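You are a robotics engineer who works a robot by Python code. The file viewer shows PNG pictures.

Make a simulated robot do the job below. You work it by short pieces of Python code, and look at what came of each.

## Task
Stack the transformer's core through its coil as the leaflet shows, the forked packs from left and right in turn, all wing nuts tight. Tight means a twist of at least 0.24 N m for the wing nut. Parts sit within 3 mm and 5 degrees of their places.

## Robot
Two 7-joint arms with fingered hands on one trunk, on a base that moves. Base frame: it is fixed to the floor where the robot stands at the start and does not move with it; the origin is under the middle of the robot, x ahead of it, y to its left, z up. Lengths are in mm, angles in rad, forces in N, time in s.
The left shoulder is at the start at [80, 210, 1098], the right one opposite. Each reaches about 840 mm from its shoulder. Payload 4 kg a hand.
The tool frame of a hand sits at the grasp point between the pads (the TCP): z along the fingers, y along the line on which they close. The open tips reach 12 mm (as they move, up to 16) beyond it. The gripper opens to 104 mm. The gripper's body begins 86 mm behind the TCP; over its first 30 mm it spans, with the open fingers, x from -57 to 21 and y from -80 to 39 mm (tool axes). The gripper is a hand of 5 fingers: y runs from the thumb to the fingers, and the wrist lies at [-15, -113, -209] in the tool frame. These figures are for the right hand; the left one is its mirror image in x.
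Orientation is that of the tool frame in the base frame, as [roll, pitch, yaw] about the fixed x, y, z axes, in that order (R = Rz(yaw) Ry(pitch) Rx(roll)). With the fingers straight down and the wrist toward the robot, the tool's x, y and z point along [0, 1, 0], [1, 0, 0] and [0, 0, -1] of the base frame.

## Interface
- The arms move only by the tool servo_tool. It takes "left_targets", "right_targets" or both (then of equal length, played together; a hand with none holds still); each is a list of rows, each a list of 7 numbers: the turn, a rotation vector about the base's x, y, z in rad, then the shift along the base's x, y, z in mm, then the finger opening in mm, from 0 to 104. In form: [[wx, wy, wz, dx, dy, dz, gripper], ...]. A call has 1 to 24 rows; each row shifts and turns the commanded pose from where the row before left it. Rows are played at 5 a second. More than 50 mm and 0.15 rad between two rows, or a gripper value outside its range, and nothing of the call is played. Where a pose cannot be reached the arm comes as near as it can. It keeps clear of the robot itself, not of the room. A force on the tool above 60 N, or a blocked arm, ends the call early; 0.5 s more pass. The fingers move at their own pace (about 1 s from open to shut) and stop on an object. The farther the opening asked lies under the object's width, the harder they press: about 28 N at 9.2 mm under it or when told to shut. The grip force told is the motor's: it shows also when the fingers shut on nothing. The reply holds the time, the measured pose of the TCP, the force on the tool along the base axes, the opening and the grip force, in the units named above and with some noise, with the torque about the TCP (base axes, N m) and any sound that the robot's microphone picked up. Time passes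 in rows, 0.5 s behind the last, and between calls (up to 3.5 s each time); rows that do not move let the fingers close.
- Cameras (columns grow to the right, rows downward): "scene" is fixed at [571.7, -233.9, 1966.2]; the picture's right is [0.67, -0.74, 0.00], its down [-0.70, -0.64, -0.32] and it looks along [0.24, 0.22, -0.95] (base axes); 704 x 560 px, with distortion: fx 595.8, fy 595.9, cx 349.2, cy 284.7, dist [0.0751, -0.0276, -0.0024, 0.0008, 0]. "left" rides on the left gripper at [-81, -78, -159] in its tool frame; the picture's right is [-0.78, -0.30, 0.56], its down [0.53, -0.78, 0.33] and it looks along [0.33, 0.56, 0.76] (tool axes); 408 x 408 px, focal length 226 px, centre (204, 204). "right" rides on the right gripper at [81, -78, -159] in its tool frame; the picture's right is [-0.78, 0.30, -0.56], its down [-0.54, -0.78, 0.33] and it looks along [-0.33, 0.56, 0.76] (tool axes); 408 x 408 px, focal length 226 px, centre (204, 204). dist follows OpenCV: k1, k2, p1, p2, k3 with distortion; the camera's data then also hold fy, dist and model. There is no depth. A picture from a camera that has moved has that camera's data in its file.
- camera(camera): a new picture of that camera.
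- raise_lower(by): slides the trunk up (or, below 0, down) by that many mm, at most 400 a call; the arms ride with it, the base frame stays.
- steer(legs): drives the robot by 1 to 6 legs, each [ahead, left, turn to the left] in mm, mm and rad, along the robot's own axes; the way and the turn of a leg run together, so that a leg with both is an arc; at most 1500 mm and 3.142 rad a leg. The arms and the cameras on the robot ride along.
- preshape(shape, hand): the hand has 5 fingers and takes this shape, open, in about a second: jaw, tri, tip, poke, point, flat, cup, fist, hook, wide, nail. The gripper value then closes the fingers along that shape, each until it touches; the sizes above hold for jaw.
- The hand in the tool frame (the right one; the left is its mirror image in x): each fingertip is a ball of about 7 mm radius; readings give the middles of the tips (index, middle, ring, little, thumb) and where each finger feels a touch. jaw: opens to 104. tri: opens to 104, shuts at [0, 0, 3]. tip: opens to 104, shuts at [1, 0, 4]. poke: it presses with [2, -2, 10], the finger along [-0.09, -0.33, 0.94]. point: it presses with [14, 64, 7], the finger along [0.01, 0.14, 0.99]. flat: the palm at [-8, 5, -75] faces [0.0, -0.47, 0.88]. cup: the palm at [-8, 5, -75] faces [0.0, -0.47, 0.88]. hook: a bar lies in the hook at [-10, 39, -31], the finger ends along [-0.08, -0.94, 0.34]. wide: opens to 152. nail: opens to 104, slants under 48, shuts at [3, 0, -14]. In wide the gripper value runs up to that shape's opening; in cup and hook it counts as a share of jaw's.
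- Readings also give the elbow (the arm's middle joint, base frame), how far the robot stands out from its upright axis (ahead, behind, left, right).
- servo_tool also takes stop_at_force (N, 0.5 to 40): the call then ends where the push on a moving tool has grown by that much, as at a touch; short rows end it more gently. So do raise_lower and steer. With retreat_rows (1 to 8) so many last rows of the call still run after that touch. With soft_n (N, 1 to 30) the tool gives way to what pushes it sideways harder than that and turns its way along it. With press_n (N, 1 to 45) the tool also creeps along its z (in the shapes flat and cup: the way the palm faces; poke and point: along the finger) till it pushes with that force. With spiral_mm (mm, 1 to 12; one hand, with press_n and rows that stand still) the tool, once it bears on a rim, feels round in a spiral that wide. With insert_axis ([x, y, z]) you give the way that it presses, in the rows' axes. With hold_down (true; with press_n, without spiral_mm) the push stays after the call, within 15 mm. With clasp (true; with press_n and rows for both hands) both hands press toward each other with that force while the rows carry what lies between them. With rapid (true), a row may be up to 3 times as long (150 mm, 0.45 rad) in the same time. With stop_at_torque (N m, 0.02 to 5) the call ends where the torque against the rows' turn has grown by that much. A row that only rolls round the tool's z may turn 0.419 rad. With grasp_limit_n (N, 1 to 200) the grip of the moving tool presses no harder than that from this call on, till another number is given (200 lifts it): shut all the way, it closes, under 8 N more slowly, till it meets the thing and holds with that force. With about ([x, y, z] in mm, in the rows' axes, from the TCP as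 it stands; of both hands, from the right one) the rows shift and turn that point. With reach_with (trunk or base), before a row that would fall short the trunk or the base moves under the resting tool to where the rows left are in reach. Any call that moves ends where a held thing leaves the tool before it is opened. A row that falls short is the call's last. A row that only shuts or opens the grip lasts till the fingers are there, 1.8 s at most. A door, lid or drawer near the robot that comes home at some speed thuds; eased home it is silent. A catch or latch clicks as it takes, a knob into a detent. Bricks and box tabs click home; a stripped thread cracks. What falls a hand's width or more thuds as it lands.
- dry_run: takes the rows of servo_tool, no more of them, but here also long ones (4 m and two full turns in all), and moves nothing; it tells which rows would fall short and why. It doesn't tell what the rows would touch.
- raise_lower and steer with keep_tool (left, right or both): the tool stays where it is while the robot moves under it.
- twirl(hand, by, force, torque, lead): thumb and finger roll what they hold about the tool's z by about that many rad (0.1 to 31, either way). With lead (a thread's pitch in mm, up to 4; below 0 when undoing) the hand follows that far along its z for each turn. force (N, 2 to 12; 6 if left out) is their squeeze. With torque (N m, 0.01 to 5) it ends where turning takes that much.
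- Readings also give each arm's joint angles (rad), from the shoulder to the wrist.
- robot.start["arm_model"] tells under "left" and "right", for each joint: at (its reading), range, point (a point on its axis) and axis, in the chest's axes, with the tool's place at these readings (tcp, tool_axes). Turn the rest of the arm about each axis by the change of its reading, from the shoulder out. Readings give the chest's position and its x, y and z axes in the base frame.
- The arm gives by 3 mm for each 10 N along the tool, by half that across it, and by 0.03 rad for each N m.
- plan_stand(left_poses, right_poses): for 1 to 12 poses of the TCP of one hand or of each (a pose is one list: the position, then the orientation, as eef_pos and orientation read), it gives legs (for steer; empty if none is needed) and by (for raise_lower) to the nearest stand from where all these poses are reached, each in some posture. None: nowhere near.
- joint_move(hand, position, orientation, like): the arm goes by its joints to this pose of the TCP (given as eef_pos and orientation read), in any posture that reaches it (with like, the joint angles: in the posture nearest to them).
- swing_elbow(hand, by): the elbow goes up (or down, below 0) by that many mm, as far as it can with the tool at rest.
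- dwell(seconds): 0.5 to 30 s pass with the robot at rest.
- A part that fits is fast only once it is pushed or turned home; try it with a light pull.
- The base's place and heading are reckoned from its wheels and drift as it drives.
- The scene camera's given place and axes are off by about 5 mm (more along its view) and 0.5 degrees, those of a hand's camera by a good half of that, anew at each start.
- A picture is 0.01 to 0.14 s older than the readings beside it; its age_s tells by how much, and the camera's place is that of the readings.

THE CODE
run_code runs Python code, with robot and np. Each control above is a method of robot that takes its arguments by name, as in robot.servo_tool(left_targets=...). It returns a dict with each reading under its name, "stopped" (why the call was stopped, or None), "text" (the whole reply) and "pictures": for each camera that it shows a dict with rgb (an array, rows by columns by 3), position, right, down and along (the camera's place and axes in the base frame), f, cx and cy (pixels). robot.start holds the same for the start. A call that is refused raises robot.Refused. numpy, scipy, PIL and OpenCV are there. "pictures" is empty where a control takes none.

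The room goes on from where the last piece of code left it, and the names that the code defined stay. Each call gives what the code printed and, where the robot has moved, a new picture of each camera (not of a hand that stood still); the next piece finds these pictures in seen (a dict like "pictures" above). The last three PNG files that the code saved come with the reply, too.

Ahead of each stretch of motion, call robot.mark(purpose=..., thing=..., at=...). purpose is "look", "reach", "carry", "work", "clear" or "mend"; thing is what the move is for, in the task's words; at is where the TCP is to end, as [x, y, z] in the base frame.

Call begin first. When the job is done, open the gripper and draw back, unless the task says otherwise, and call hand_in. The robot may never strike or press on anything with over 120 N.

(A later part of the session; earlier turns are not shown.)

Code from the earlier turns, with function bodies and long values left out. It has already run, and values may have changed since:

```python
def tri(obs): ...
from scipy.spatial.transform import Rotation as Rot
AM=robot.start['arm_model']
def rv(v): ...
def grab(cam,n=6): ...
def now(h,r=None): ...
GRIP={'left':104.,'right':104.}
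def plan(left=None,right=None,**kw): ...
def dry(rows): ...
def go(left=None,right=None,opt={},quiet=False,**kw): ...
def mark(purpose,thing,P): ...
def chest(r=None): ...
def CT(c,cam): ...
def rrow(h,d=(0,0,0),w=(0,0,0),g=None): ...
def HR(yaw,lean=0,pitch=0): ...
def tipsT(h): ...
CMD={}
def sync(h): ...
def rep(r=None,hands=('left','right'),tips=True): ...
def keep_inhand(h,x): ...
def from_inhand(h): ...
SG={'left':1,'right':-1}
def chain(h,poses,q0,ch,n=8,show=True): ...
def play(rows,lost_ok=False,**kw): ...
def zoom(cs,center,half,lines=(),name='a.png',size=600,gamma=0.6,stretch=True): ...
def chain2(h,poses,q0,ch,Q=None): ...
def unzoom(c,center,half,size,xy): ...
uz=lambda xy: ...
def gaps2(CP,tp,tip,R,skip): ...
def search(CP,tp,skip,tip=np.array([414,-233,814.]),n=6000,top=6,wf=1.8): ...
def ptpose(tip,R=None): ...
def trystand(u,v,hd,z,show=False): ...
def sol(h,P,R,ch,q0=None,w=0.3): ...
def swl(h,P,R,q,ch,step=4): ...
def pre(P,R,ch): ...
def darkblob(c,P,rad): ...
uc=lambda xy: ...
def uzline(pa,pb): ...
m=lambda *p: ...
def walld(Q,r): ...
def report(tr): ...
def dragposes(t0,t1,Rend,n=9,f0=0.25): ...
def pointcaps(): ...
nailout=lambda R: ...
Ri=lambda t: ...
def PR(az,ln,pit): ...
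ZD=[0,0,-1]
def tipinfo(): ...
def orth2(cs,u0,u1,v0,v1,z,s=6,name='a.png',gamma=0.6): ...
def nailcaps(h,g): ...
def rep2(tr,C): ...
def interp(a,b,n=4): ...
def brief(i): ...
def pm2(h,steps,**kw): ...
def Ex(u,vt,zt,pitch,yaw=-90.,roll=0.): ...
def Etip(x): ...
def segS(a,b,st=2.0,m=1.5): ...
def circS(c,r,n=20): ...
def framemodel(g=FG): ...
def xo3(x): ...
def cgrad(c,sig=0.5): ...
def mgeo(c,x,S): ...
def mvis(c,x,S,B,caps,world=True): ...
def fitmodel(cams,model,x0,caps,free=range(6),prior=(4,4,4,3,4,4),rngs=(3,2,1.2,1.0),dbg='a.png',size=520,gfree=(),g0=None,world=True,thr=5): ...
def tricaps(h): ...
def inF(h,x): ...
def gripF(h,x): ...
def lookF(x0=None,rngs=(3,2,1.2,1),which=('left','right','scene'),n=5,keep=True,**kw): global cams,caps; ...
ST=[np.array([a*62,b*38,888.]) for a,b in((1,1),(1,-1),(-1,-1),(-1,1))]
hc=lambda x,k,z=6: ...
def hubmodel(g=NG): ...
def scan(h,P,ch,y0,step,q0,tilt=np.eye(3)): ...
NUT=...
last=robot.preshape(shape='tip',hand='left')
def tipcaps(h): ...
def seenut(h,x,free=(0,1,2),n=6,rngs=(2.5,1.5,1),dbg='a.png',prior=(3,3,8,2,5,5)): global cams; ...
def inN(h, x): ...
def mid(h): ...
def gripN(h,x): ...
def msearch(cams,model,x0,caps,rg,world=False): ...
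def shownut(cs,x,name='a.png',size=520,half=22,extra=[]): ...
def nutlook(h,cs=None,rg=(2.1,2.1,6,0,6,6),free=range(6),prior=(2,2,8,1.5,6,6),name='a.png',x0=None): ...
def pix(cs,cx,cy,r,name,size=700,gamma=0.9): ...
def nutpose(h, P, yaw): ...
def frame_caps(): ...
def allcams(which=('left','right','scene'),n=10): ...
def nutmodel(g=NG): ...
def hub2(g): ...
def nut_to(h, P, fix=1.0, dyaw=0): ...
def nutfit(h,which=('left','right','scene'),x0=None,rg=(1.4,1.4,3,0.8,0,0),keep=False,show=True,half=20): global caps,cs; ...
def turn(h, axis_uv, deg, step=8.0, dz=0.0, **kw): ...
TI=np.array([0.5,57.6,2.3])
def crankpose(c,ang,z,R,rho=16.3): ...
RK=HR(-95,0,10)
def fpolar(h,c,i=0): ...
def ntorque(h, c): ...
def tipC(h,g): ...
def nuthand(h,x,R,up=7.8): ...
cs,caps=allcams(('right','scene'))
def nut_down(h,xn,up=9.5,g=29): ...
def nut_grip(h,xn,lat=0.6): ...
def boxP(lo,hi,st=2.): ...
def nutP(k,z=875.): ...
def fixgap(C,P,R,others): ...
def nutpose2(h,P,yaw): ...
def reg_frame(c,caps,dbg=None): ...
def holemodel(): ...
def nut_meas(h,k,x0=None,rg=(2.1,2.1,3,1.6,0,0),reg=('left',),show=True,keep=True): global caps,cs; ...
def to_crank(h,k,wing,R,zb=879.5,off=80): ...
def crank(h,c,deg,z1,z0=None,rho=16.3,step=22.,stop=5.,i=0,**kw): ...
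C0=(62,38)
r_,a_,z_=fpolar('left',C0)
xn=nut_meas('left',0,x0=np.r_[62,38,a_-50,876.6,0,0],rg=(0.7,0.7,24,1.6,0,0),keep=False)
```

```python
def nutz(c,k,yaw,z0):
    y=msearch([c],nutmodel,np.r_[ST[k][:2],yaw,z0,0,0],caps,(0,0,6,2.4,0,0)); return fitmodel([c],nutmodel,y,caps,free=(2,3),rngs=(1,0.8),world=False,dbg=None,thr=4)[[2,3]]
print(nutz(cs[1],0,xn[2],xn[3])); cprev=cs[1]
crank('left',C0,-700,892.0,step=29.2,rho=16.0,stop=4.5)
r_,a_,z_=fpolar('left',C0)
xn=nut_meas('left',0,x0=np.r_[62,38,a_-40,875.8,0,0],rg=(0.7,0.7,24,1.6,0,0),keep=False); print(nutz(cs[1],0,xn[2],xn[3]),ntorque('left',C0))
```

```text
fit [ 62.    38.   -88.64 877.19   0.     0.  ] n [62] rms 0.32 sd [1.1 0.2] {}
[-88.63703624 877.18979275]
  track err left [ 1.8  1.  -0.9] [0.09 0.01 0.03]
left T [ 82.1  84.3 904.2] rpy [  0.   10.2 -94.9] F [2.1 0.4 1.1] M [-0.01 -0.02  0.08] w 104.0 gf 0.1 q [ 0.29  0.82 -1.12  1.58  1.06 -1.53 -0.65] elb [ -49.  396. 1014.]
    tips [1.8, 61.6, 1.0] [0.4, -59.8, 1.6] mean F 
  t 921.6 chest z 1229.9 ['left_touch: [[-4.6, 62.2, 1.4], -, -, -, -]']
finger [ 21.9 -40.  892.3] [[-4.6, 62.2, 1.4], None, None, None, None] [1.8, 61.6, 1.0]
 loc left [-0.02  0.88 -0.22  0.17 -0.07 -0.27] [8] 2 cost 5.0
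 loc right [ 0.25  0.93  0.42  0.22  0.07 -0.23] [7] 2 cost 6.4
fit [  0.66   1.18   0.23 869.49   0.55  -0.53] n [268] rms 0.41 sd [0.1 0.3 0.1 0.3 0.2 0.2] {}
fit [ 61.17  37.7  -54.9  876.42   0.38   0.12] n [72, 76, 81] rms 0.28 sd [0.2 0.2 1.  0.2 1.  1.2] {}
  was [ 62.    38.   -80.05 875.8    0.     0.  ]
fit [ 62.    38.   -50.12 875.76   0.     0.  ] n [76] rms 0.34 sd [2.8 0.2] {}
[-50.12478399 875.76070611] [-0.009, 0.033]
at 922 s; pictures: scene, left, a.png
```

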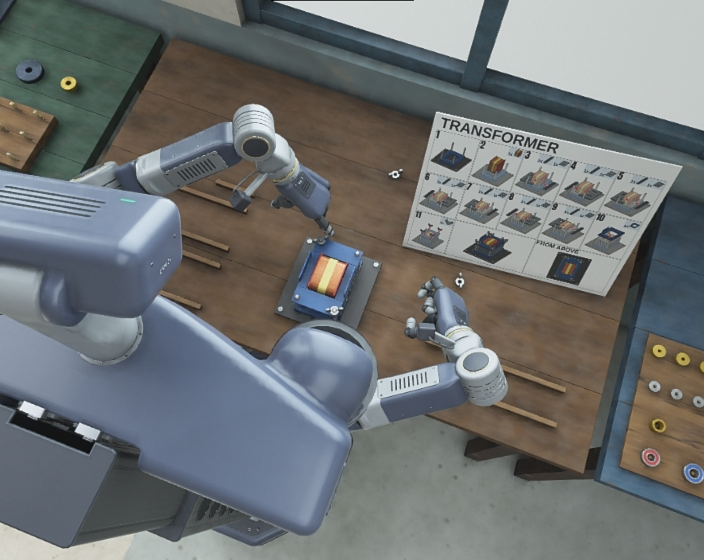

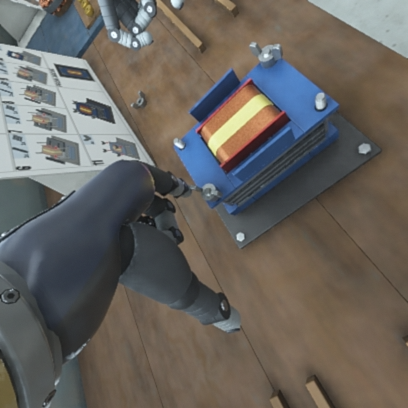

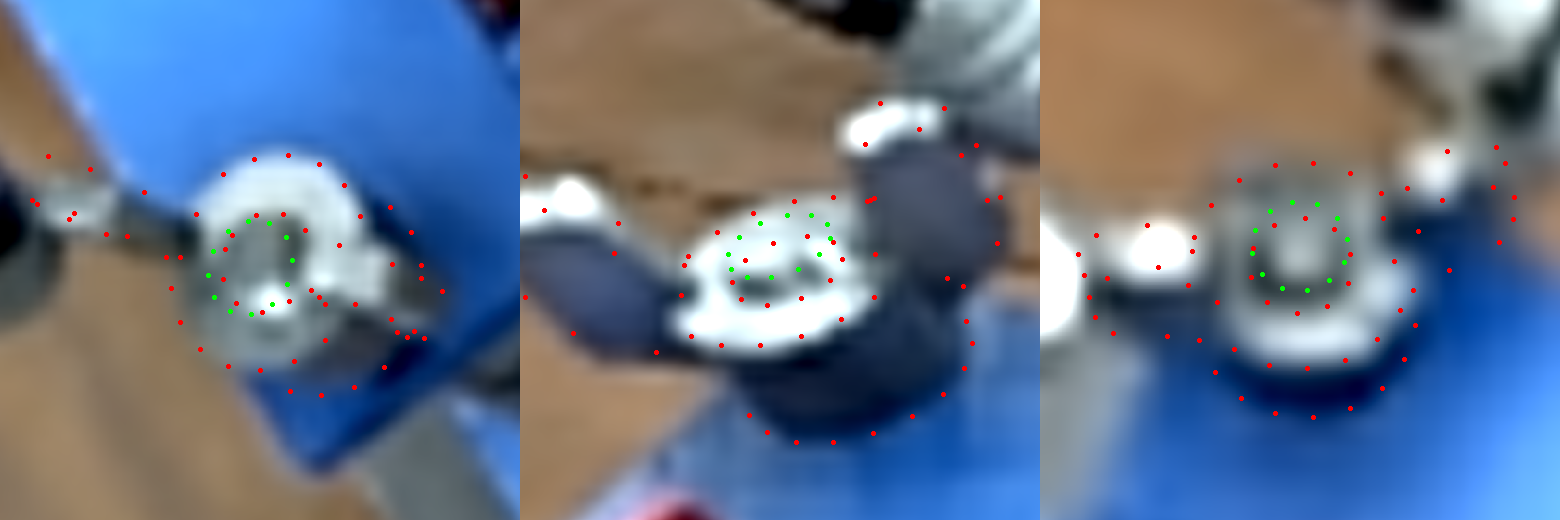

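```python
cS=cs[2]; y=msearch([cS,cs[0]],nutmodel,NUT[3],[],(4.2,4.2,12,0,0,0)); x3=fitmodel([cS],nutmodel,y,[],free=(0,1,2),rngs=(1,0.8),world=False,dbg=None,thr=3); shownut([cS,cs[0]],x3)
ch=chest(); qr=np.array(last['right_joint angles']); CR14=tipC('right',14); CR32=tipC('right',32)
for l in(0,15,25):
    Pn,Rn=nuthand('right',x3,HR(-45,l)); print('lean',l); rep2([(Pn,Rn)],CR32)
    q=chain2('right',[now('right'),(Pn+[0,0,30],Rn),(Pn,Rn)],qr,ch)
    ps=[nuthand('right',np.array([62,-38,0,879.7]),HR(y_,l)) for y_ in(90,70,50,30,10,-10,-30)]
    print([round(fixgap(CR14,P,R,[0,2])) for P,R in ps]); lo,hi=np.array(AM['right']['range']).T; o=[]
    q=chain('right',[(Pn,Rn),ps[-1]],q,ch,show=False)
    for P,R in ps[::-1]:
        q=chain('right',[(P,R)],q,ch,show=False); o.append(np.minimum(q-lo,hi-q).min().round(2))
    print(o[::-1])
```

```text
fit [ 104.84 -246.13   16.95  801.2     0.      0.  ] n [81] rms 0.36 sd [0.5 0.3 1.8] {}
lean 0
[ 105. -247.  812.] wall 307 leaf 26 floor 0 obs 222
[ -12. -176.  892.] [ 0.46 -0.08  0.55  2.01  0.97 -1.85 -0.46] err 0 mg 0.15 elb [-278.  -82.  929.] wr [-127. -311. 1051.] leaf (372, 142)
[ 105. -247.  842.] [ 0.12  0.05  0.14  1.9  -0.32 -1.37  0.5 ] err 0 mg 0.64 elb [-249. -106.  925.] wr [  14. -177. 1052.] leaf (238, 35)
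[ 105. -247.  812.] [ 0.12  0.01  0.14  1.83 -0.33 -1.27  0.54] err 0 mg 0.74 elb [-262. -105.  926.] wr [  14. -177. 1022.] leaf (224, 20)
[17, 19, 12, 6, 3, 4, 3]
[np.float64(0.0), np.float64(0.11), np.float64(0.3), np.float64(0.41), np.float64(0.37), np.float64(0.38), np.float64(0.27)]
lean 15
[ 104. -247.  812.] wall 316 leaf 28 floor 0 obs 260
[ -12. -176.  892.] [ 0.46 -0.08  0.55  2.01  0.97 -1.85 -0.46] err 0 mg 0.15 elb [-278.  -82.  929.] wr [-127. -311. 1051.] leaf (372, 142)
[ 104. -247.  842.] [ 0.23 -0.05  0.21  1.95 -0.   -1.2   0.44] err 0 mg 0.62 elb [-277.  -98.  927.] wr [ -24. -216. 1040.] leaf (270, 39)
[ 104. -247.  812.] [ 0.23 -0.09  0.2   1.87 -0.   -1.09  0.45] err 0 mg 0.7 elb [-288.  -95.  929.] wr [ -24. -216. 1010.] leaf (255, 25)
[18, 22, 15, 8, 3, 3, 3]
[np.float64(0.01), np.float64(0.0), np.float64(0.14), np.float64(0.34), np.float64(0.41), np.float64(0.34), np.float64(0.34)]
lean 25
[ 104. -248.  812.] wall 321 leaf 28 floor 0 obs 260
[ -12. -176.  892.] [ 0.46 -0.08  0.55  2.01  0.97 -1.85 -0.46] err 0 mg 0.15 elb [-278.  -82.  929.] wr [-127. -311. 1051.] leaf (372, 142)
[ 104. -248.  842.] [ 0.31 -0.1   0.26  1.94  0.24 -1.1   0.35] err 0 mg 0.63 elb [-291.  -90.  930.] wr [ -48. -240. 1025.] leaf (285, 41)
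[ 104. -248.  812.] [ 0.31 -0.13  0.25  1.86  0.26 -0.99  0.33] err 0 mg 0.71 elb [-300.  -87.  932.] wr [ -48. -240.  995.] leaf (270, 26)
[17, 22, 17, 10, 4, 1, 3]
[np.float64(0.01), np.float64(0.0), np.float64(0.06), np.float64(0.27), np.float64(0.47), np.float64(0.35), np.float64(0.31)]
at 922 s; pictures: a.png
```

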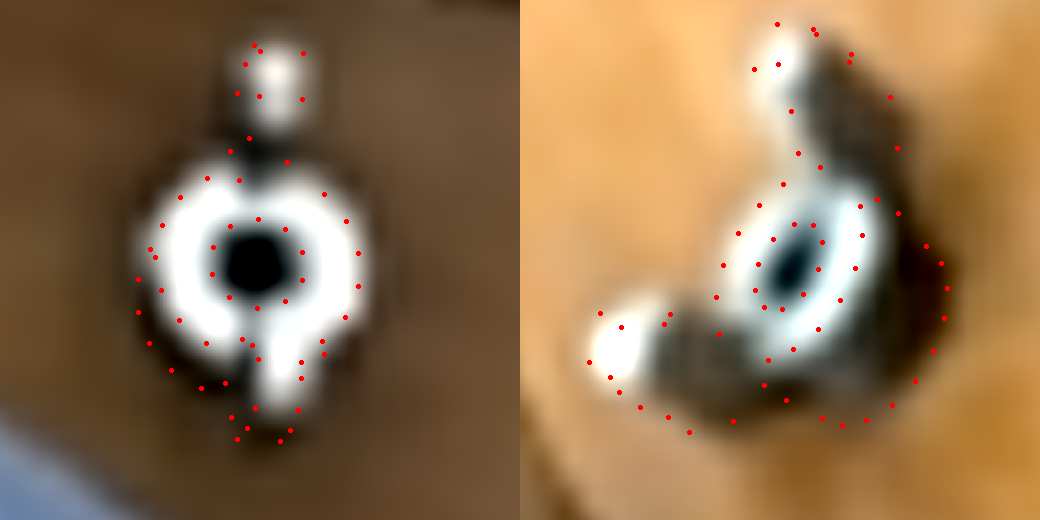

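```python
NUT[3]=x3; Pn,Rn=nuthand('right',x3,HR(-45,10))
mark('reach','wing nut',Pn)
last=robot.preshape(shape='tip',hand='right'); GRIP['right']=104; sync('right'); sync('left')
P0,R0=CMD['left']; Pr,Rr=CMD['right']
go(left=[(P0+[3,0,28],R0,104),(np.array([115,125,932.]),HR(-45,-28),32)],right=[(np.array([50,-225,885.]),HR(-25,20),32),(Pn+[0,0,30],Rn,32)],vmax=25,wmax=0.13,rnd=15)
c=CT(grab('right',10),'right'); y=msearch([c],nutmodel,x3,tipcaps('right'),(4.2,4.2,9,0,0,0))
xn=fitmodel([c],nutmodel,y,tipcaps('right'),free=(0,1,2),rngs=(1.2,1),world=False,dbg=None,thr=3); shownut([c],xn,name='b.png'); print(inN('right',xn))
```

```text
track err left [-2.9 -0.1 -0.6] [-0.23  0.04 -0.54]
  track err right [-0.8  0.9 -0.5] [0.   0.13 0.21]
left T [112.1 124.9 931.4] rpy [-28.2  -0.1 -45.5] F [-0.2  0.3  0.9] M [0.01 0.01 0.02] w 31.0 gf 0.1 q [ 0.55  0.57 -0.87  1.64  1.07 -1.45 -0.09] elb [-124.  406.  968.]
    tips [-1.4, 19.8, 3.8] [-1.1, -21.1, 2.7] mean F 
right T [ 103.7 -246.3  841.8] rpy [  9.9   0.1 -44.8] F [ 2.2 -0.7  0.4] M [-0.    0.02 -0.02] w 32.9 gf 0.1 q [ 0.19 -0.02  0.21  1.91 -0.1  -1.24  0.45] elb [-271.  -97.  928.]
    tips [-0.2, 22.7, 5.0] [0.1, -23.5, 3.7] mean F 
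  t 925.3 chest z 1231.4 []
fit [ 106.86 -247.01   20.79  801.2     0.      0.  ] n [98] rms 0.36 sd [0.2 0.1 1.7] {}
[[ 20.   -1.   35.6]
 [-26.2  -1.   37. ]]
at 925 s; pictures: scene, right, left, b.png
```

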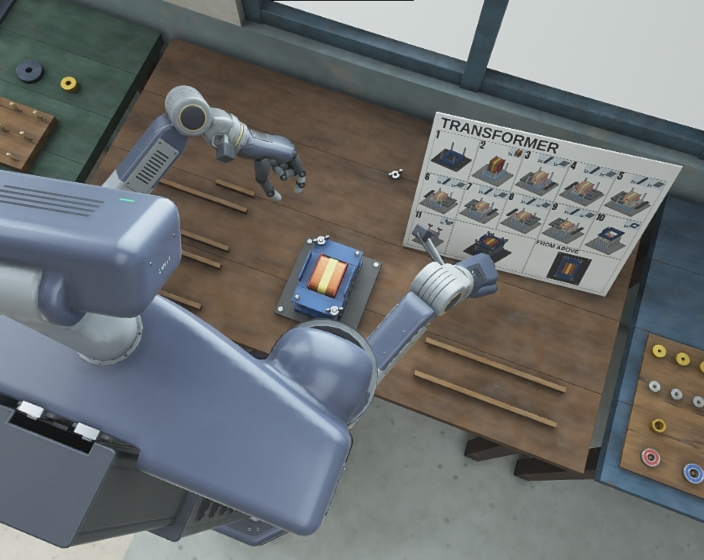

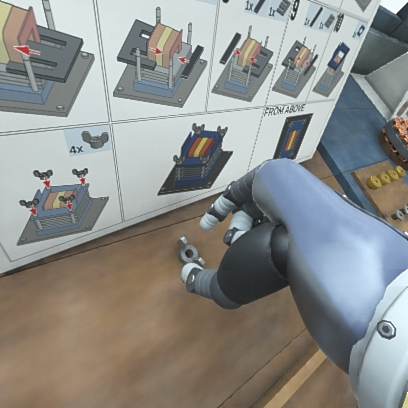

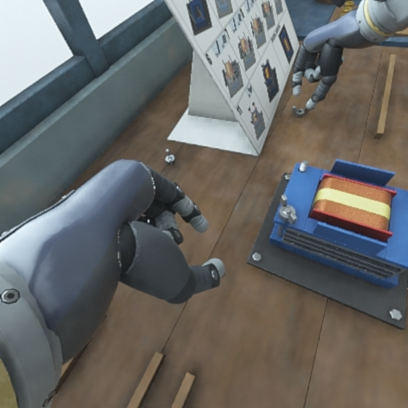

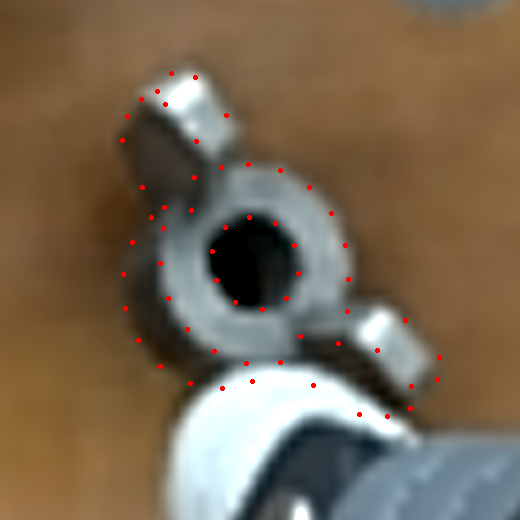

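```python
xn=nut_down('right',xn,up=10.5); rep(hands=['right'])
```

```text
None
fit [ 106.12 -247.8    16.53  801.2     0.      0.  ] n [87] rms 0.32 sd [0.1 0.1 1.3] {}
[[ 23.1   2.2  11. ]
 [-20.5   2.2  11.7]]
right T [ 108.6 -248.3  815.8] rpy [  9.9   0.  -44.7] F [-1.2  0.8 -0.4] M [ 0.01 -0.    0.  ] w 30.5 gf 0.1 q [ 0.18 -0.03  0.21  1.83 -0.1  -1.14  0.46] elb [-275.  -96.  928.]
    tips [0.5, 20.9, 3.7] [0.0, -22.7, 3.0] mean F 
  t 926.9 chest z 1231.4 []
at 927 s; pictures: scene, right, a.png
```

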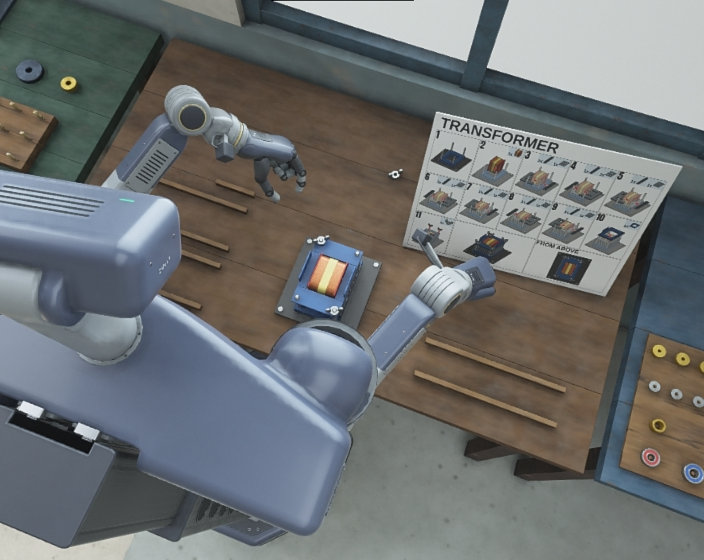

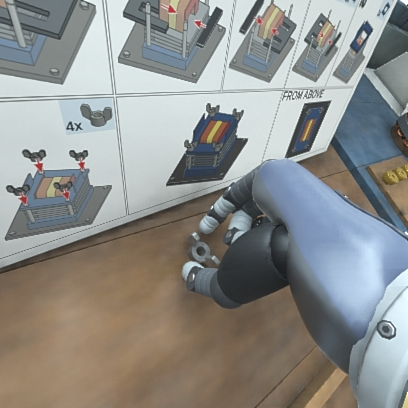

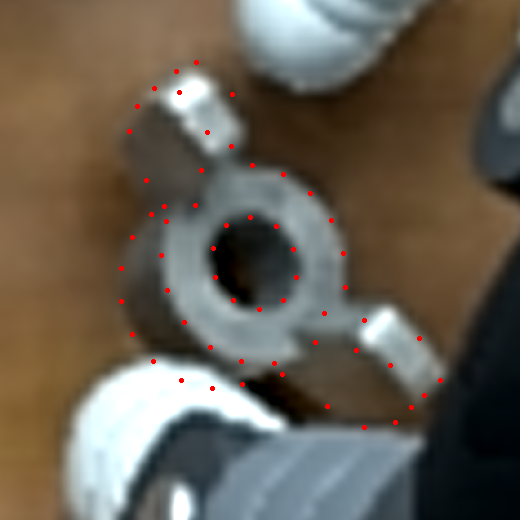

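```python
def nut_grip(h,xn,lat=0.6):
    t=tipsT(h)[[0,4]]; e=t[0]-t[1]; e[2]=0; e/=np.linalg.norm(e); nn=np.array([-e[1],e[0],0]); d=xo3(xn)+lat*SG[h]*nn-mid(h); n=int(np.ceil((-d[2]-6)/0.8))
    play({h:[rrow(h,(d[0]*0.5,d[1]*0.5,0),g=27)]*2+[rrow(h,(0,0,-0.8),g=27)]*n},stop_at_force=2.0,quiet=True); print(last['stopped'],inN(h,xn).tolist(),last.get(h+'_touch'))
    if not last.get(h+'_touch') and inN(h,xn)[:,2].mean()>9.5: return None
    play({h:[rrow(h,(0,0,0.2),g=27),rrow(h,g=0)]},grasp_limit_n=9)
    c=CT(grab(h,10),h); y=msearch([c],nutmodel,xn,tipcaps(h),(3.5,3.5,9,0,0,0))
    xn=fitmodel([c],nutmodel,y,tipcaps(h),free=(0,1,2),rngs=(1.2,1),world=False,dbg=None,thr=3); shownut([c],xn); gripN(h,xn); keep_inhand(h,xn); return xn
xg=nut_grip('right',xn,lat=0.3)
```

```text
None [[21.0, -2.2, 6.4], [-20.8, -2.2, 9.0]] [None, None, None, None, [-5.6, -22.5, 11.4]]
  track err right [-0.3 -0.7  0.6] [ 0.1  -0.09 -0.  ]
right T [ 104.7 -250.4  812.1] rpy [ 10.1   0.  -44.9] F [0.5 0.9 0.5] M [ 0.01  0.02 -0.04] w 14.2 gf 4.5 q [ 0.19 -0.04  0.21  1.83 -0.1  -1.13  0.46] elb [-281.  -94.  931.]
    tips [0.5, 13.7, 3.7] [-0.5, -13.9, 2.7] mean F 
  t 930.5 chest z 1231.4 ['right_touch: [[-0.5, 7.1, 4.9], -, -, -, [-1.2, -9.3, 3.3]]']
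fit [ 107.7  -249.25   27.25  801.2     0.      0.  ] n [73] rms 0.28 sd [0.2 0.2 1.5] {}
tips [[12.3, -2.2, 7.3], [-15.3, -2.2, 8.2]] touch [[5.7, -2.7, 6.0], None, None, None, [-10.8, -3.0, 7.4]]
at 930 s; pictures: scene, right, a.png
```

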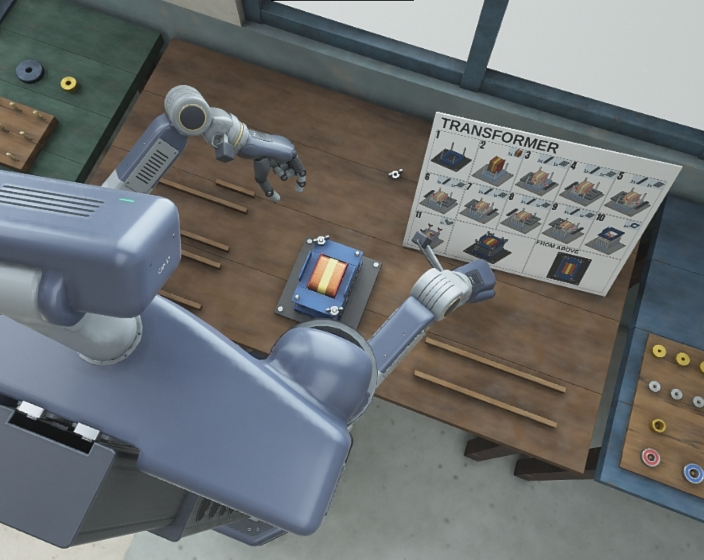

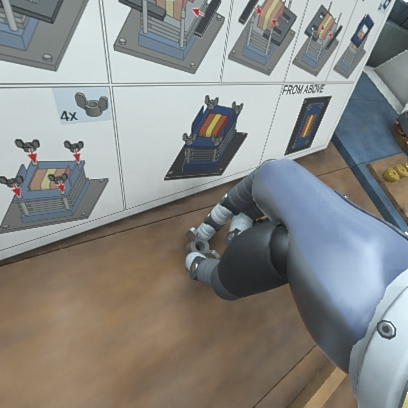

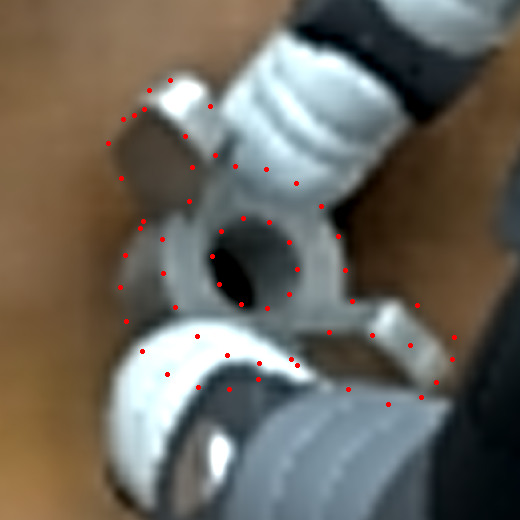

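```python
mark('carry','wing nut',ST[1]+[0,0,6])
play({'right':[rrow('right')]+[rrow('right',(0,0,2)),rrow('right',(-1,0,5)),rrow('right',(-3,2,8))]},grasp_limit_n=10,quiet=True)
xn=nutlook('right',rg=(2.1,2.1,6,0,0,0),prior=(2,2,8,1,3,3)); assert last.get('right_touch') and abs(inN('right',xn)[0,1])<4.5
xn[4:]*=0.5; keep_inhand('right',xn)
W=[nutpose2('right',[85,-205,835],-25),nutpose2('right',[65,-115,900],25),nutpose2('right',[62,-38,904],52),nutpose2('right',[62,-38,894],52)]
dry(plan(right=[w+(0,) for w in W]))
go(right=[w+(0,) for w in W],vmax=26,wmax=0.13,rnd=16)
xn=nut_meas('right',1,rg=(3.5,3.5,6,2.4,0,0),reg=('left','right')); gripN('right',xn)
```

```text
fit [ 102.7  -246.93   24.06  814.99   -0.45   -0.18] n [60] rms 0.32 sd [0.5 0.6 1.3 0.8 1.5 1.7] {}
  was [ 104.5 -245.9   27.3  815.1   -0.     0.1]
tips [[11.4, -0.3, 7.7], [-14.7, -0.3, 8.3]] touch [[7.0, 0.7, 6.7], None, None, None, [-9.1, 0.1, 8.4]]
16 rows; dry: every row is in reach
right fingertips at the last pose, as now bent (base frame): [[910.0, 55.0, 901.0], [925.0, 36.0, 961.0], [941.0, 28.0, 965.0], [953.0, 23.0, 968.0], [904.0, 29.0, 902.0]]
  track err right [-0.9 -0.   0.4] [ 0.19 -0.07  0.04]
right T [ 61.3 -39.1 905.4] rpy [10.   0.1 52. ] F [ 0.9 -0.5  0.2] M [-0.   -0.01  0.03] w 12.3 gf 10.5 q [ 0.08  0.2   0.12  1.93  0.65 -1.88 -0.77] elb [-208. -103.  931.]
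    tips [0.4, 12.2, 3.4] [1.1, -12.9, 2.4] mean F 
  t 935.5 chest z 1231.4 ['right_touch: [[0.7, 8.3, 4.1], -, -, -, [-0.2, -7.8, 3.3]]']
 loc left [ 0.34 -0.94 -0.05 -0.19 -0.21 -0.14] [8] 2 cost 5.7
 loc right [-0.15 -0.09  0.03 -0.02  0.03  0.  ] [] 1 cost 0.1
fit [  0.5    1.17  -0.14 869.31   0.36  -0.03] n [271] rms 0.31 sd [0.2 0.5 0.2 0.6 0.3 0.4] {}
fit [ -1.37   0.07   0.33 867.97   0.24  -0.39] n [339] rms 0.37 sd [0.1 0.1 0.1 0.2 0.2 0.3] {}
fit [ 63.48 -36.28 122.78 893.12   0.7   -0.36] n [37, 51, 26] rms 0.3 sd [0.3 0.4 1.  0.3 1.5 1.2] {}
  was [ 61.12 -38.   120.96 894.39  -0.15  -0.13]
tips [[8.6, 1.1, 9.0], [-16.5, 1.1, 10.1]] touch [[4.7, 1.4, 8.3], None, None, None, [-11.4, 0.1, 9.0]]
at 935 s; pictures: scene, right, a.png
```

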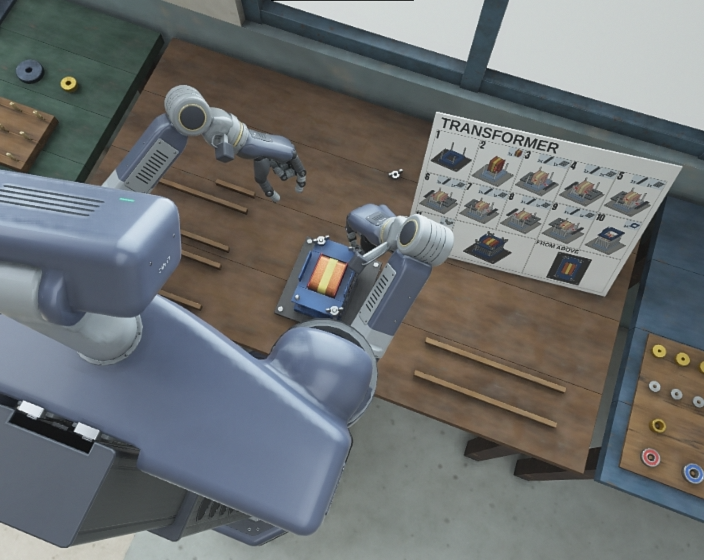

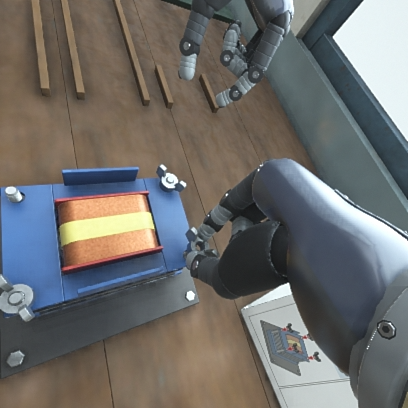

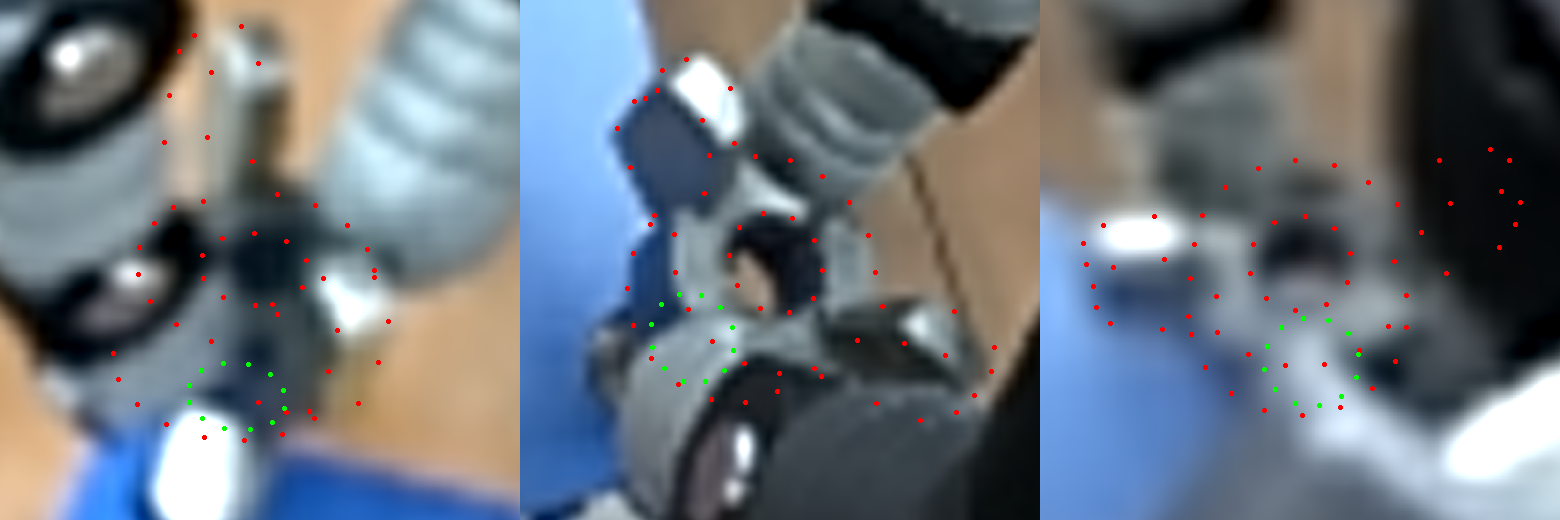

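```python
px=[unzoom(c_,xo3(xn)+[0,0,11],20,520,q) for c_,q in zip(cs,((268,262),(255,262),(263,265)))]
print(tri(list(zip(cs,px)))); print(tri(list(zip(cs[1:],px[1:])))); print(tri([(cs[0],px[0]),(cs[2],px[2])])); print(tri(list(zip(cs[:2],px[:2]))))
zoom(cs,ST[3],12,name='b.png',size=400,gamma=1.0,lines=[(circS(ST[3],3.7,12)[:,:3],'red'),(circS(ST[3]-[0,0,12],3.7,12)[:,:3],'lime')])
zoom(cs,ST[0],14,name='c.png',size=400,gamma=1.0,lines=[(circS(ST[0],3.7,12)[:,:3],'red')])
```

```text
(array([ 63.04104053, -36.4529774 , 904.04595825]), [array([-0.1, -0.1]), array([0. , 0.2]), array([-0.1,  0. ])])
(array([ 63.29129336, -36.41882495, 903.68564011]), [array([0.1, 0.2]), array([-0.1, -0. ])])
(array([ 63.05764799, -36.5701399 , 903.93573928]), [array([-0.1, -0.1]), array([-0.1,  0.1])])
(array([ 62.94514452, -36.31510834, 904.11885812]), [array([-0., -0.]), array([-0.1, -0. ])])
at 935 s; pictures: b.png, c.png
```

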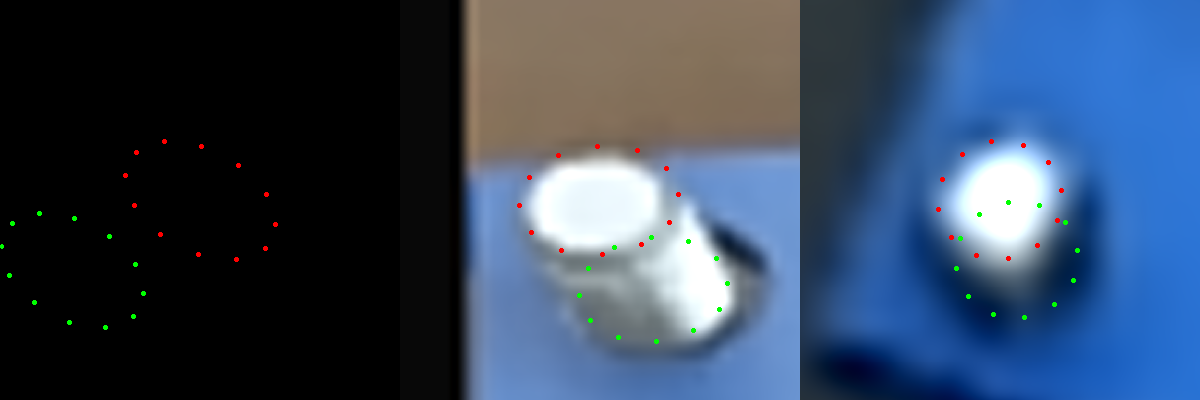

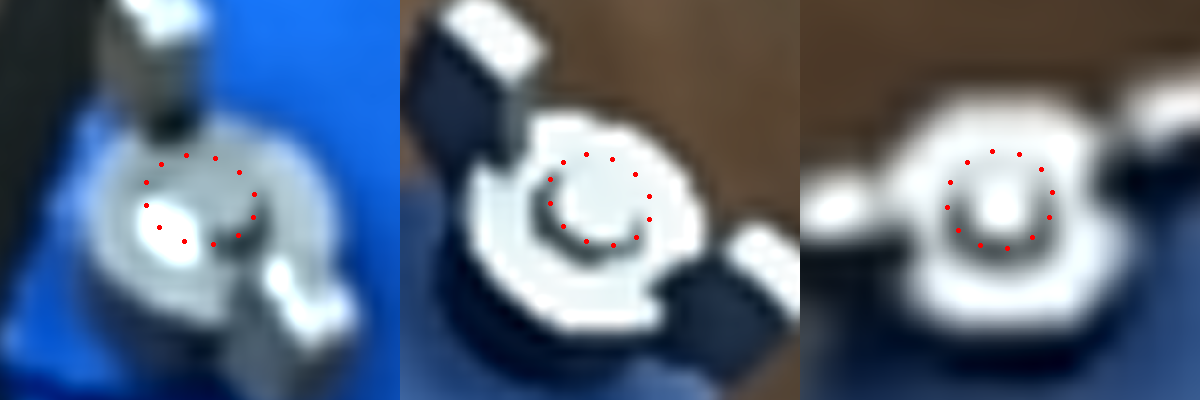

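```python
xn=np.array([63.05,-36.45,123,894.0,0.3,0]); keep_inhand('right',xn)
play({'right':[rrow('right',(-0.5,-0.75,-1.2))]*2+[rrow('right',(0,0,-1.2))]},stop_at_force=2.2,quiet=True); print(last['stopped'])
xn=nut_meas('right',1,rg=(1.4,1.4,3,0.8,0,0),reg=('left','right')); gripN('right',xn)
```

```text
None
 loc left [ 0.31 -0.9  -0.05 -0.18 -0.22 -0.17] [8] 2 cost 6.0
 loc right [-1.46 -0.4   0.23 -0.07  0.26  0.01] [] 1 cost 3.4
fit [  0.4    1.14  -0.23 869.17   0.34   0.12] n [273] rms 0.29 sd [0.1 0.5 0.2 0.6 0.2 0.4] {}
fit [ -1.59   0.12   0.35 868.97   0.19  -0.29] n [333] rms 0.36 sd [0.1 0.1 0.1 0.2 0.2 0.2] {}
fit [ 63.15 -38.32 123.21 890.1    1.05   0.11] n [41, 55, 27] rms 0.34 sd [0.3 0.4 0.9 0.3 1.4 1.1] {}
  was [ 63.07 -38.39 122.6  889.9    0.3    0.  ]
tips [[8.9, 0.9, 7.9], [-16.2, 0.9, 9.1]] touch [[5.4, 1.5, 7.5], None, None, None, [-10.9, -0.1, 8.3]]
at 936 s; pictures: scene, right, a.png
```

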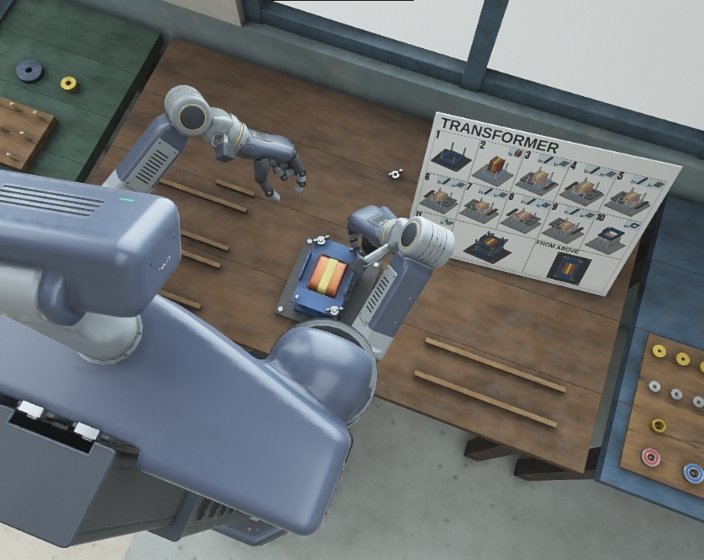

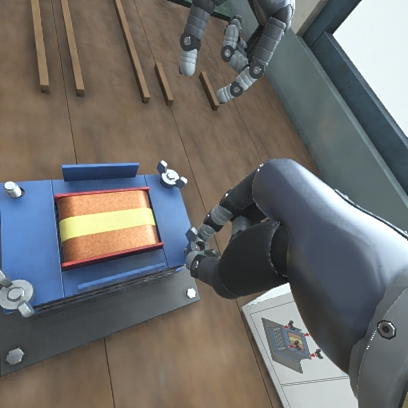

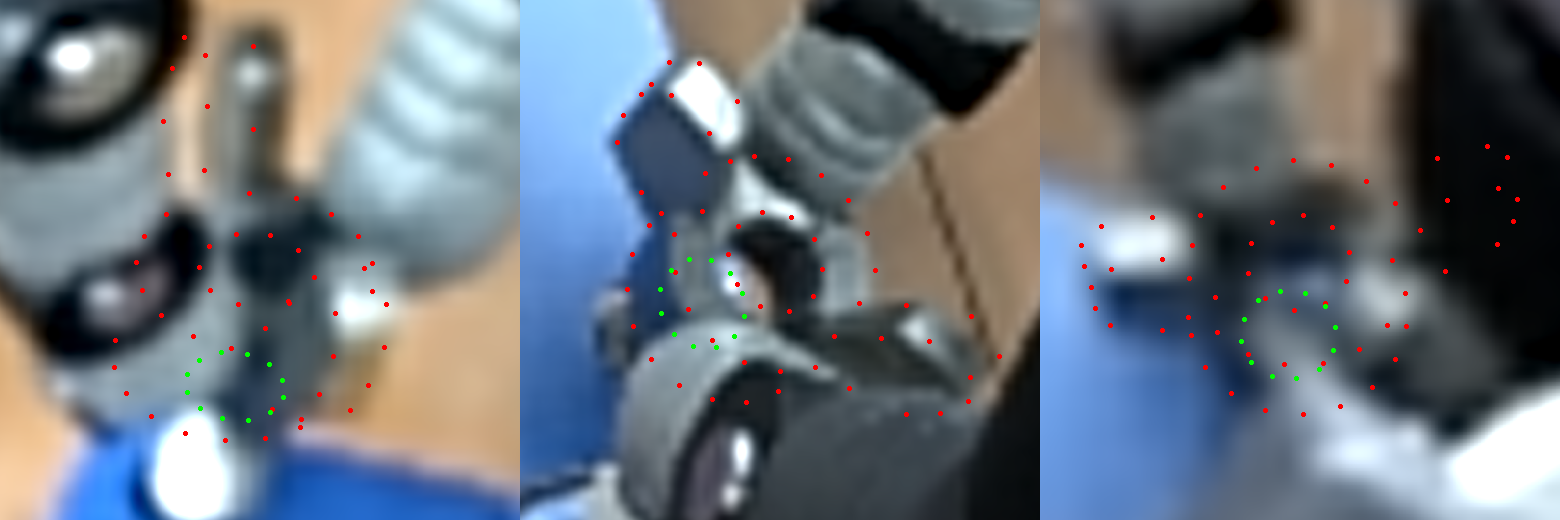

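```python
xn=np.array([62.6,-38.5,123,890.8,0.3,0]); keep_inhand('right',xn)
play({'right':[rrow('right',(-0.4,0.3,-0.6))]+[rrow('right',(0,0,-0.9))]*4+[rrow('right',(0,0,-1.2))]*5},stop_at_force=2.2); print(from_inhand('right').round(1))
xn=nut_meas('right',1,rg=(1.4,1.4,3,1.6,0,0),reg=('left','right')); gripN('right',xn)
```

```text
right T [ 60.4 -40.5 890.9] rpy [10.  -0.  51.7] F [ 1.3  1.6 -0.9] M [0.   0.01 0.03] w 12.2 gf 10.1 q [ 0.09  0.17  0.12  1.91  0.65 -1.84 -0.8 ] elb [-217. -105.  930.]
    tips [0.4, 12.2, 3.4] [1.1, -12.9, 2.4] mean F 
  t 939.2 chest z 1231.5 ['right_touch: [[0.9, 7.7, 3.3], -, -, -, [0.0, -7.8, 2.3]]', "stopped in row 10 (right hand): the force on the tool changed by as much as was asked; the commanded pose now lies on the row's line, as far along as the tool got"]
[ 61.7 -37.9 123.1 880.4   0.2  -0. ]
 loc left [ 0.29 -0.98  0.03 -0.21 -0.19 -0.15] [8] 2 cost 5.3
 loc right [-0.04  0.14  0.    0.02  0.01 -0.01] [] 1 cost 0.0
fit [  0.88   1.19  -0.04 869.52   0.45   0.01] n [276] rms 0.3 sd [0.2 0.5 0.2 0.6 0.3 0.3] {}
fit [ -1.71   0.82   0.36 868.83   0.25  -0.27] n [316] rms 0.36 sd [0.1 0.1 0.1 0.2 0.2 0.2] {}
fit [ 62.32 -38.46 122.28 878.01   0.25  -1.09] n [32, 48, 28] rms 0.32 sd [0.4 0.4 0.8 0.4 1.3 1.2] {}
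  was [ 61.66 -37.9  123.09 880.41   0.18  -0.04]
tips [[9.4, 1.5, 9.6], [-15.7, 1.5, 10.7]] touch [[4.9, 1.8, 9.8], None, None, None, [-10.6, 0.5, 10.6]]
at 939 s; pictures: scene, right, a.png
```

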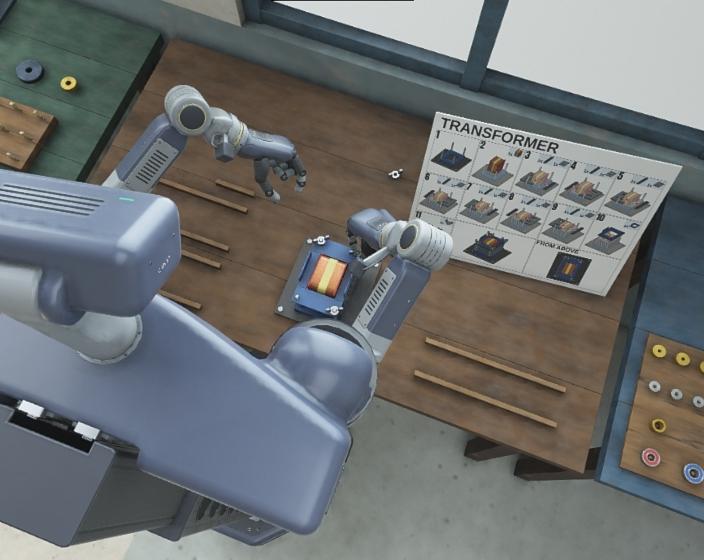

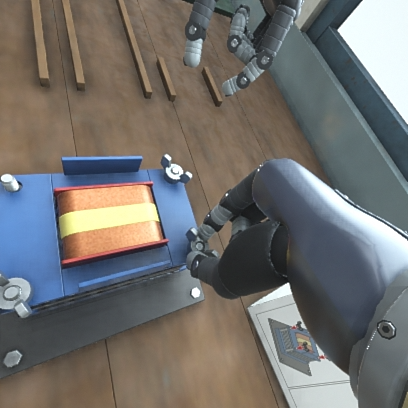

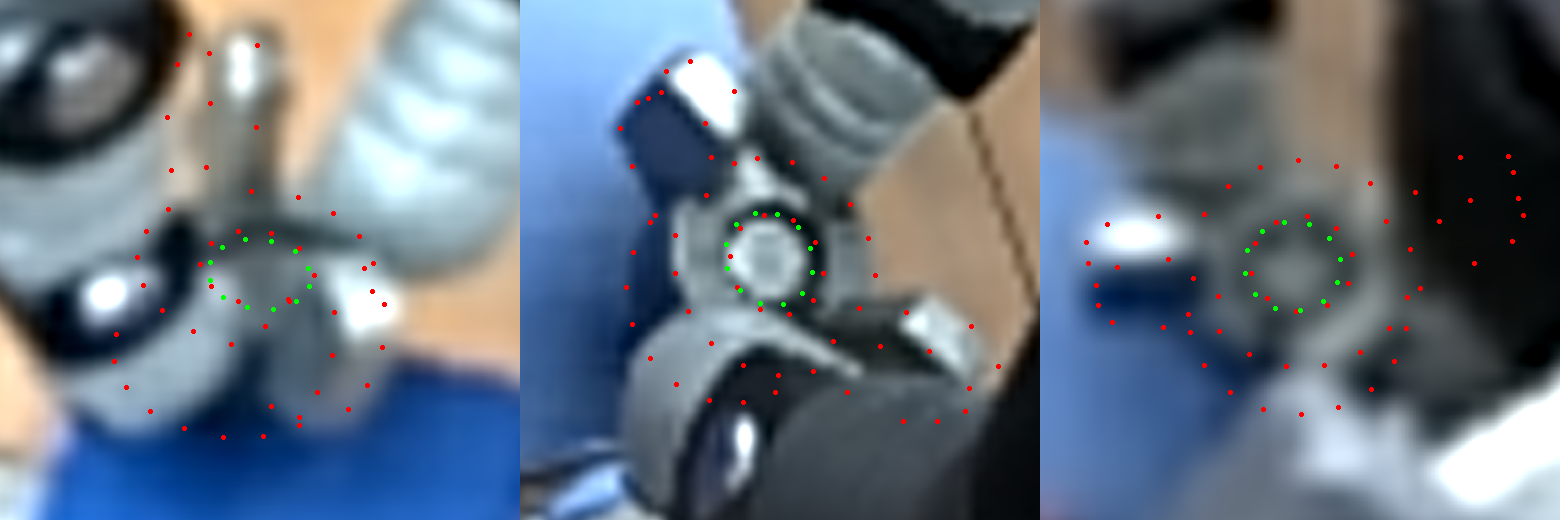

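```python
xn=np.array([62.0,-38,123,880.2,0.3,0]); keep_inhand('right',xn); mark('work','wing nut',now('right')[0])
play({'right':[rrow('right',(0.2,0.2,0))]*2},press_n=2,insert_axis=ZD,quiet=True); print(from_inhand('right').round(1),mid('right'))
turn('right',mid('right')[:2],-42,press_n=2.2,insert_axis=ZD,stop_at_torque=0.2)
xn=nut_meas('right',1,x0=np.r_[62,-38,from_inhand('right')[2],879.6,0,0],rg=(0.7,0.7,12,0.8,0,0),reg=('left','right')); gripN('right',xn)
```

```text
[ 61.9 -37.  122.9 878.2   0.3   0.1] [ 59.03682153 -38.96922704 886.17218884]
right T [ 59.9 -39.8 888.5] rpy [9.9 0.1 9.6] F [ 2.9 -0.5  2. ] M [-0.02 -0.03  0.08] w 12.6 gf 10.0 q [-0.02 -0.11  0.04  2.17  0.26 -1.44 -0.08] elb [-300. -107.  932.]
    tips [0.4, 12.2, 3.4] [1.1, -12.9, 2.4] mean F 
  t 941.5 chest z 1231.6 ['right_touch: [[0.2, 7.3, 3.3], -, -, -, [-0.1, -7.6, 2.2]]']
 loc left [ 0.26 -0.94  0.16 -0.22 -0.14 -0.11] [8] 2 cost 4.6
 loc right [0. 0. 0. 0. 0. 0.] [] 0 cost 0.0
fit [  0.69   1.1    0.05 869.95   0.29  -0.2 ] n [263] rms 0.32 sd [0.2 0.5 0.2 0.7 0.2 0.3] {}
fit [  0.22   0.21   0.55 869.16   0.14  -0.19] n [161] rms 0.24 sd [0.1 0.1 0.1 0.2 0.3 0.3] {}
fit [ 62.1  -38.83  85.82 878.98  -0.07   0.82] n [54, 52, 1] rms 0.32 sd [0.4 0.4 0.8 0.6 1.5 1.6] {}
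  was [ 62.   -38.    80.91 879.6    0.     0.  ]
tips [[9.9, 0.6, 6.2], [-15.2, 0.6, 7.4]] touch [[5.0, 0.3, 6.3], None, None, None, [-9.9, -0.5, 7.3]]
at 941 s; pictures: scene, right, a.png
```

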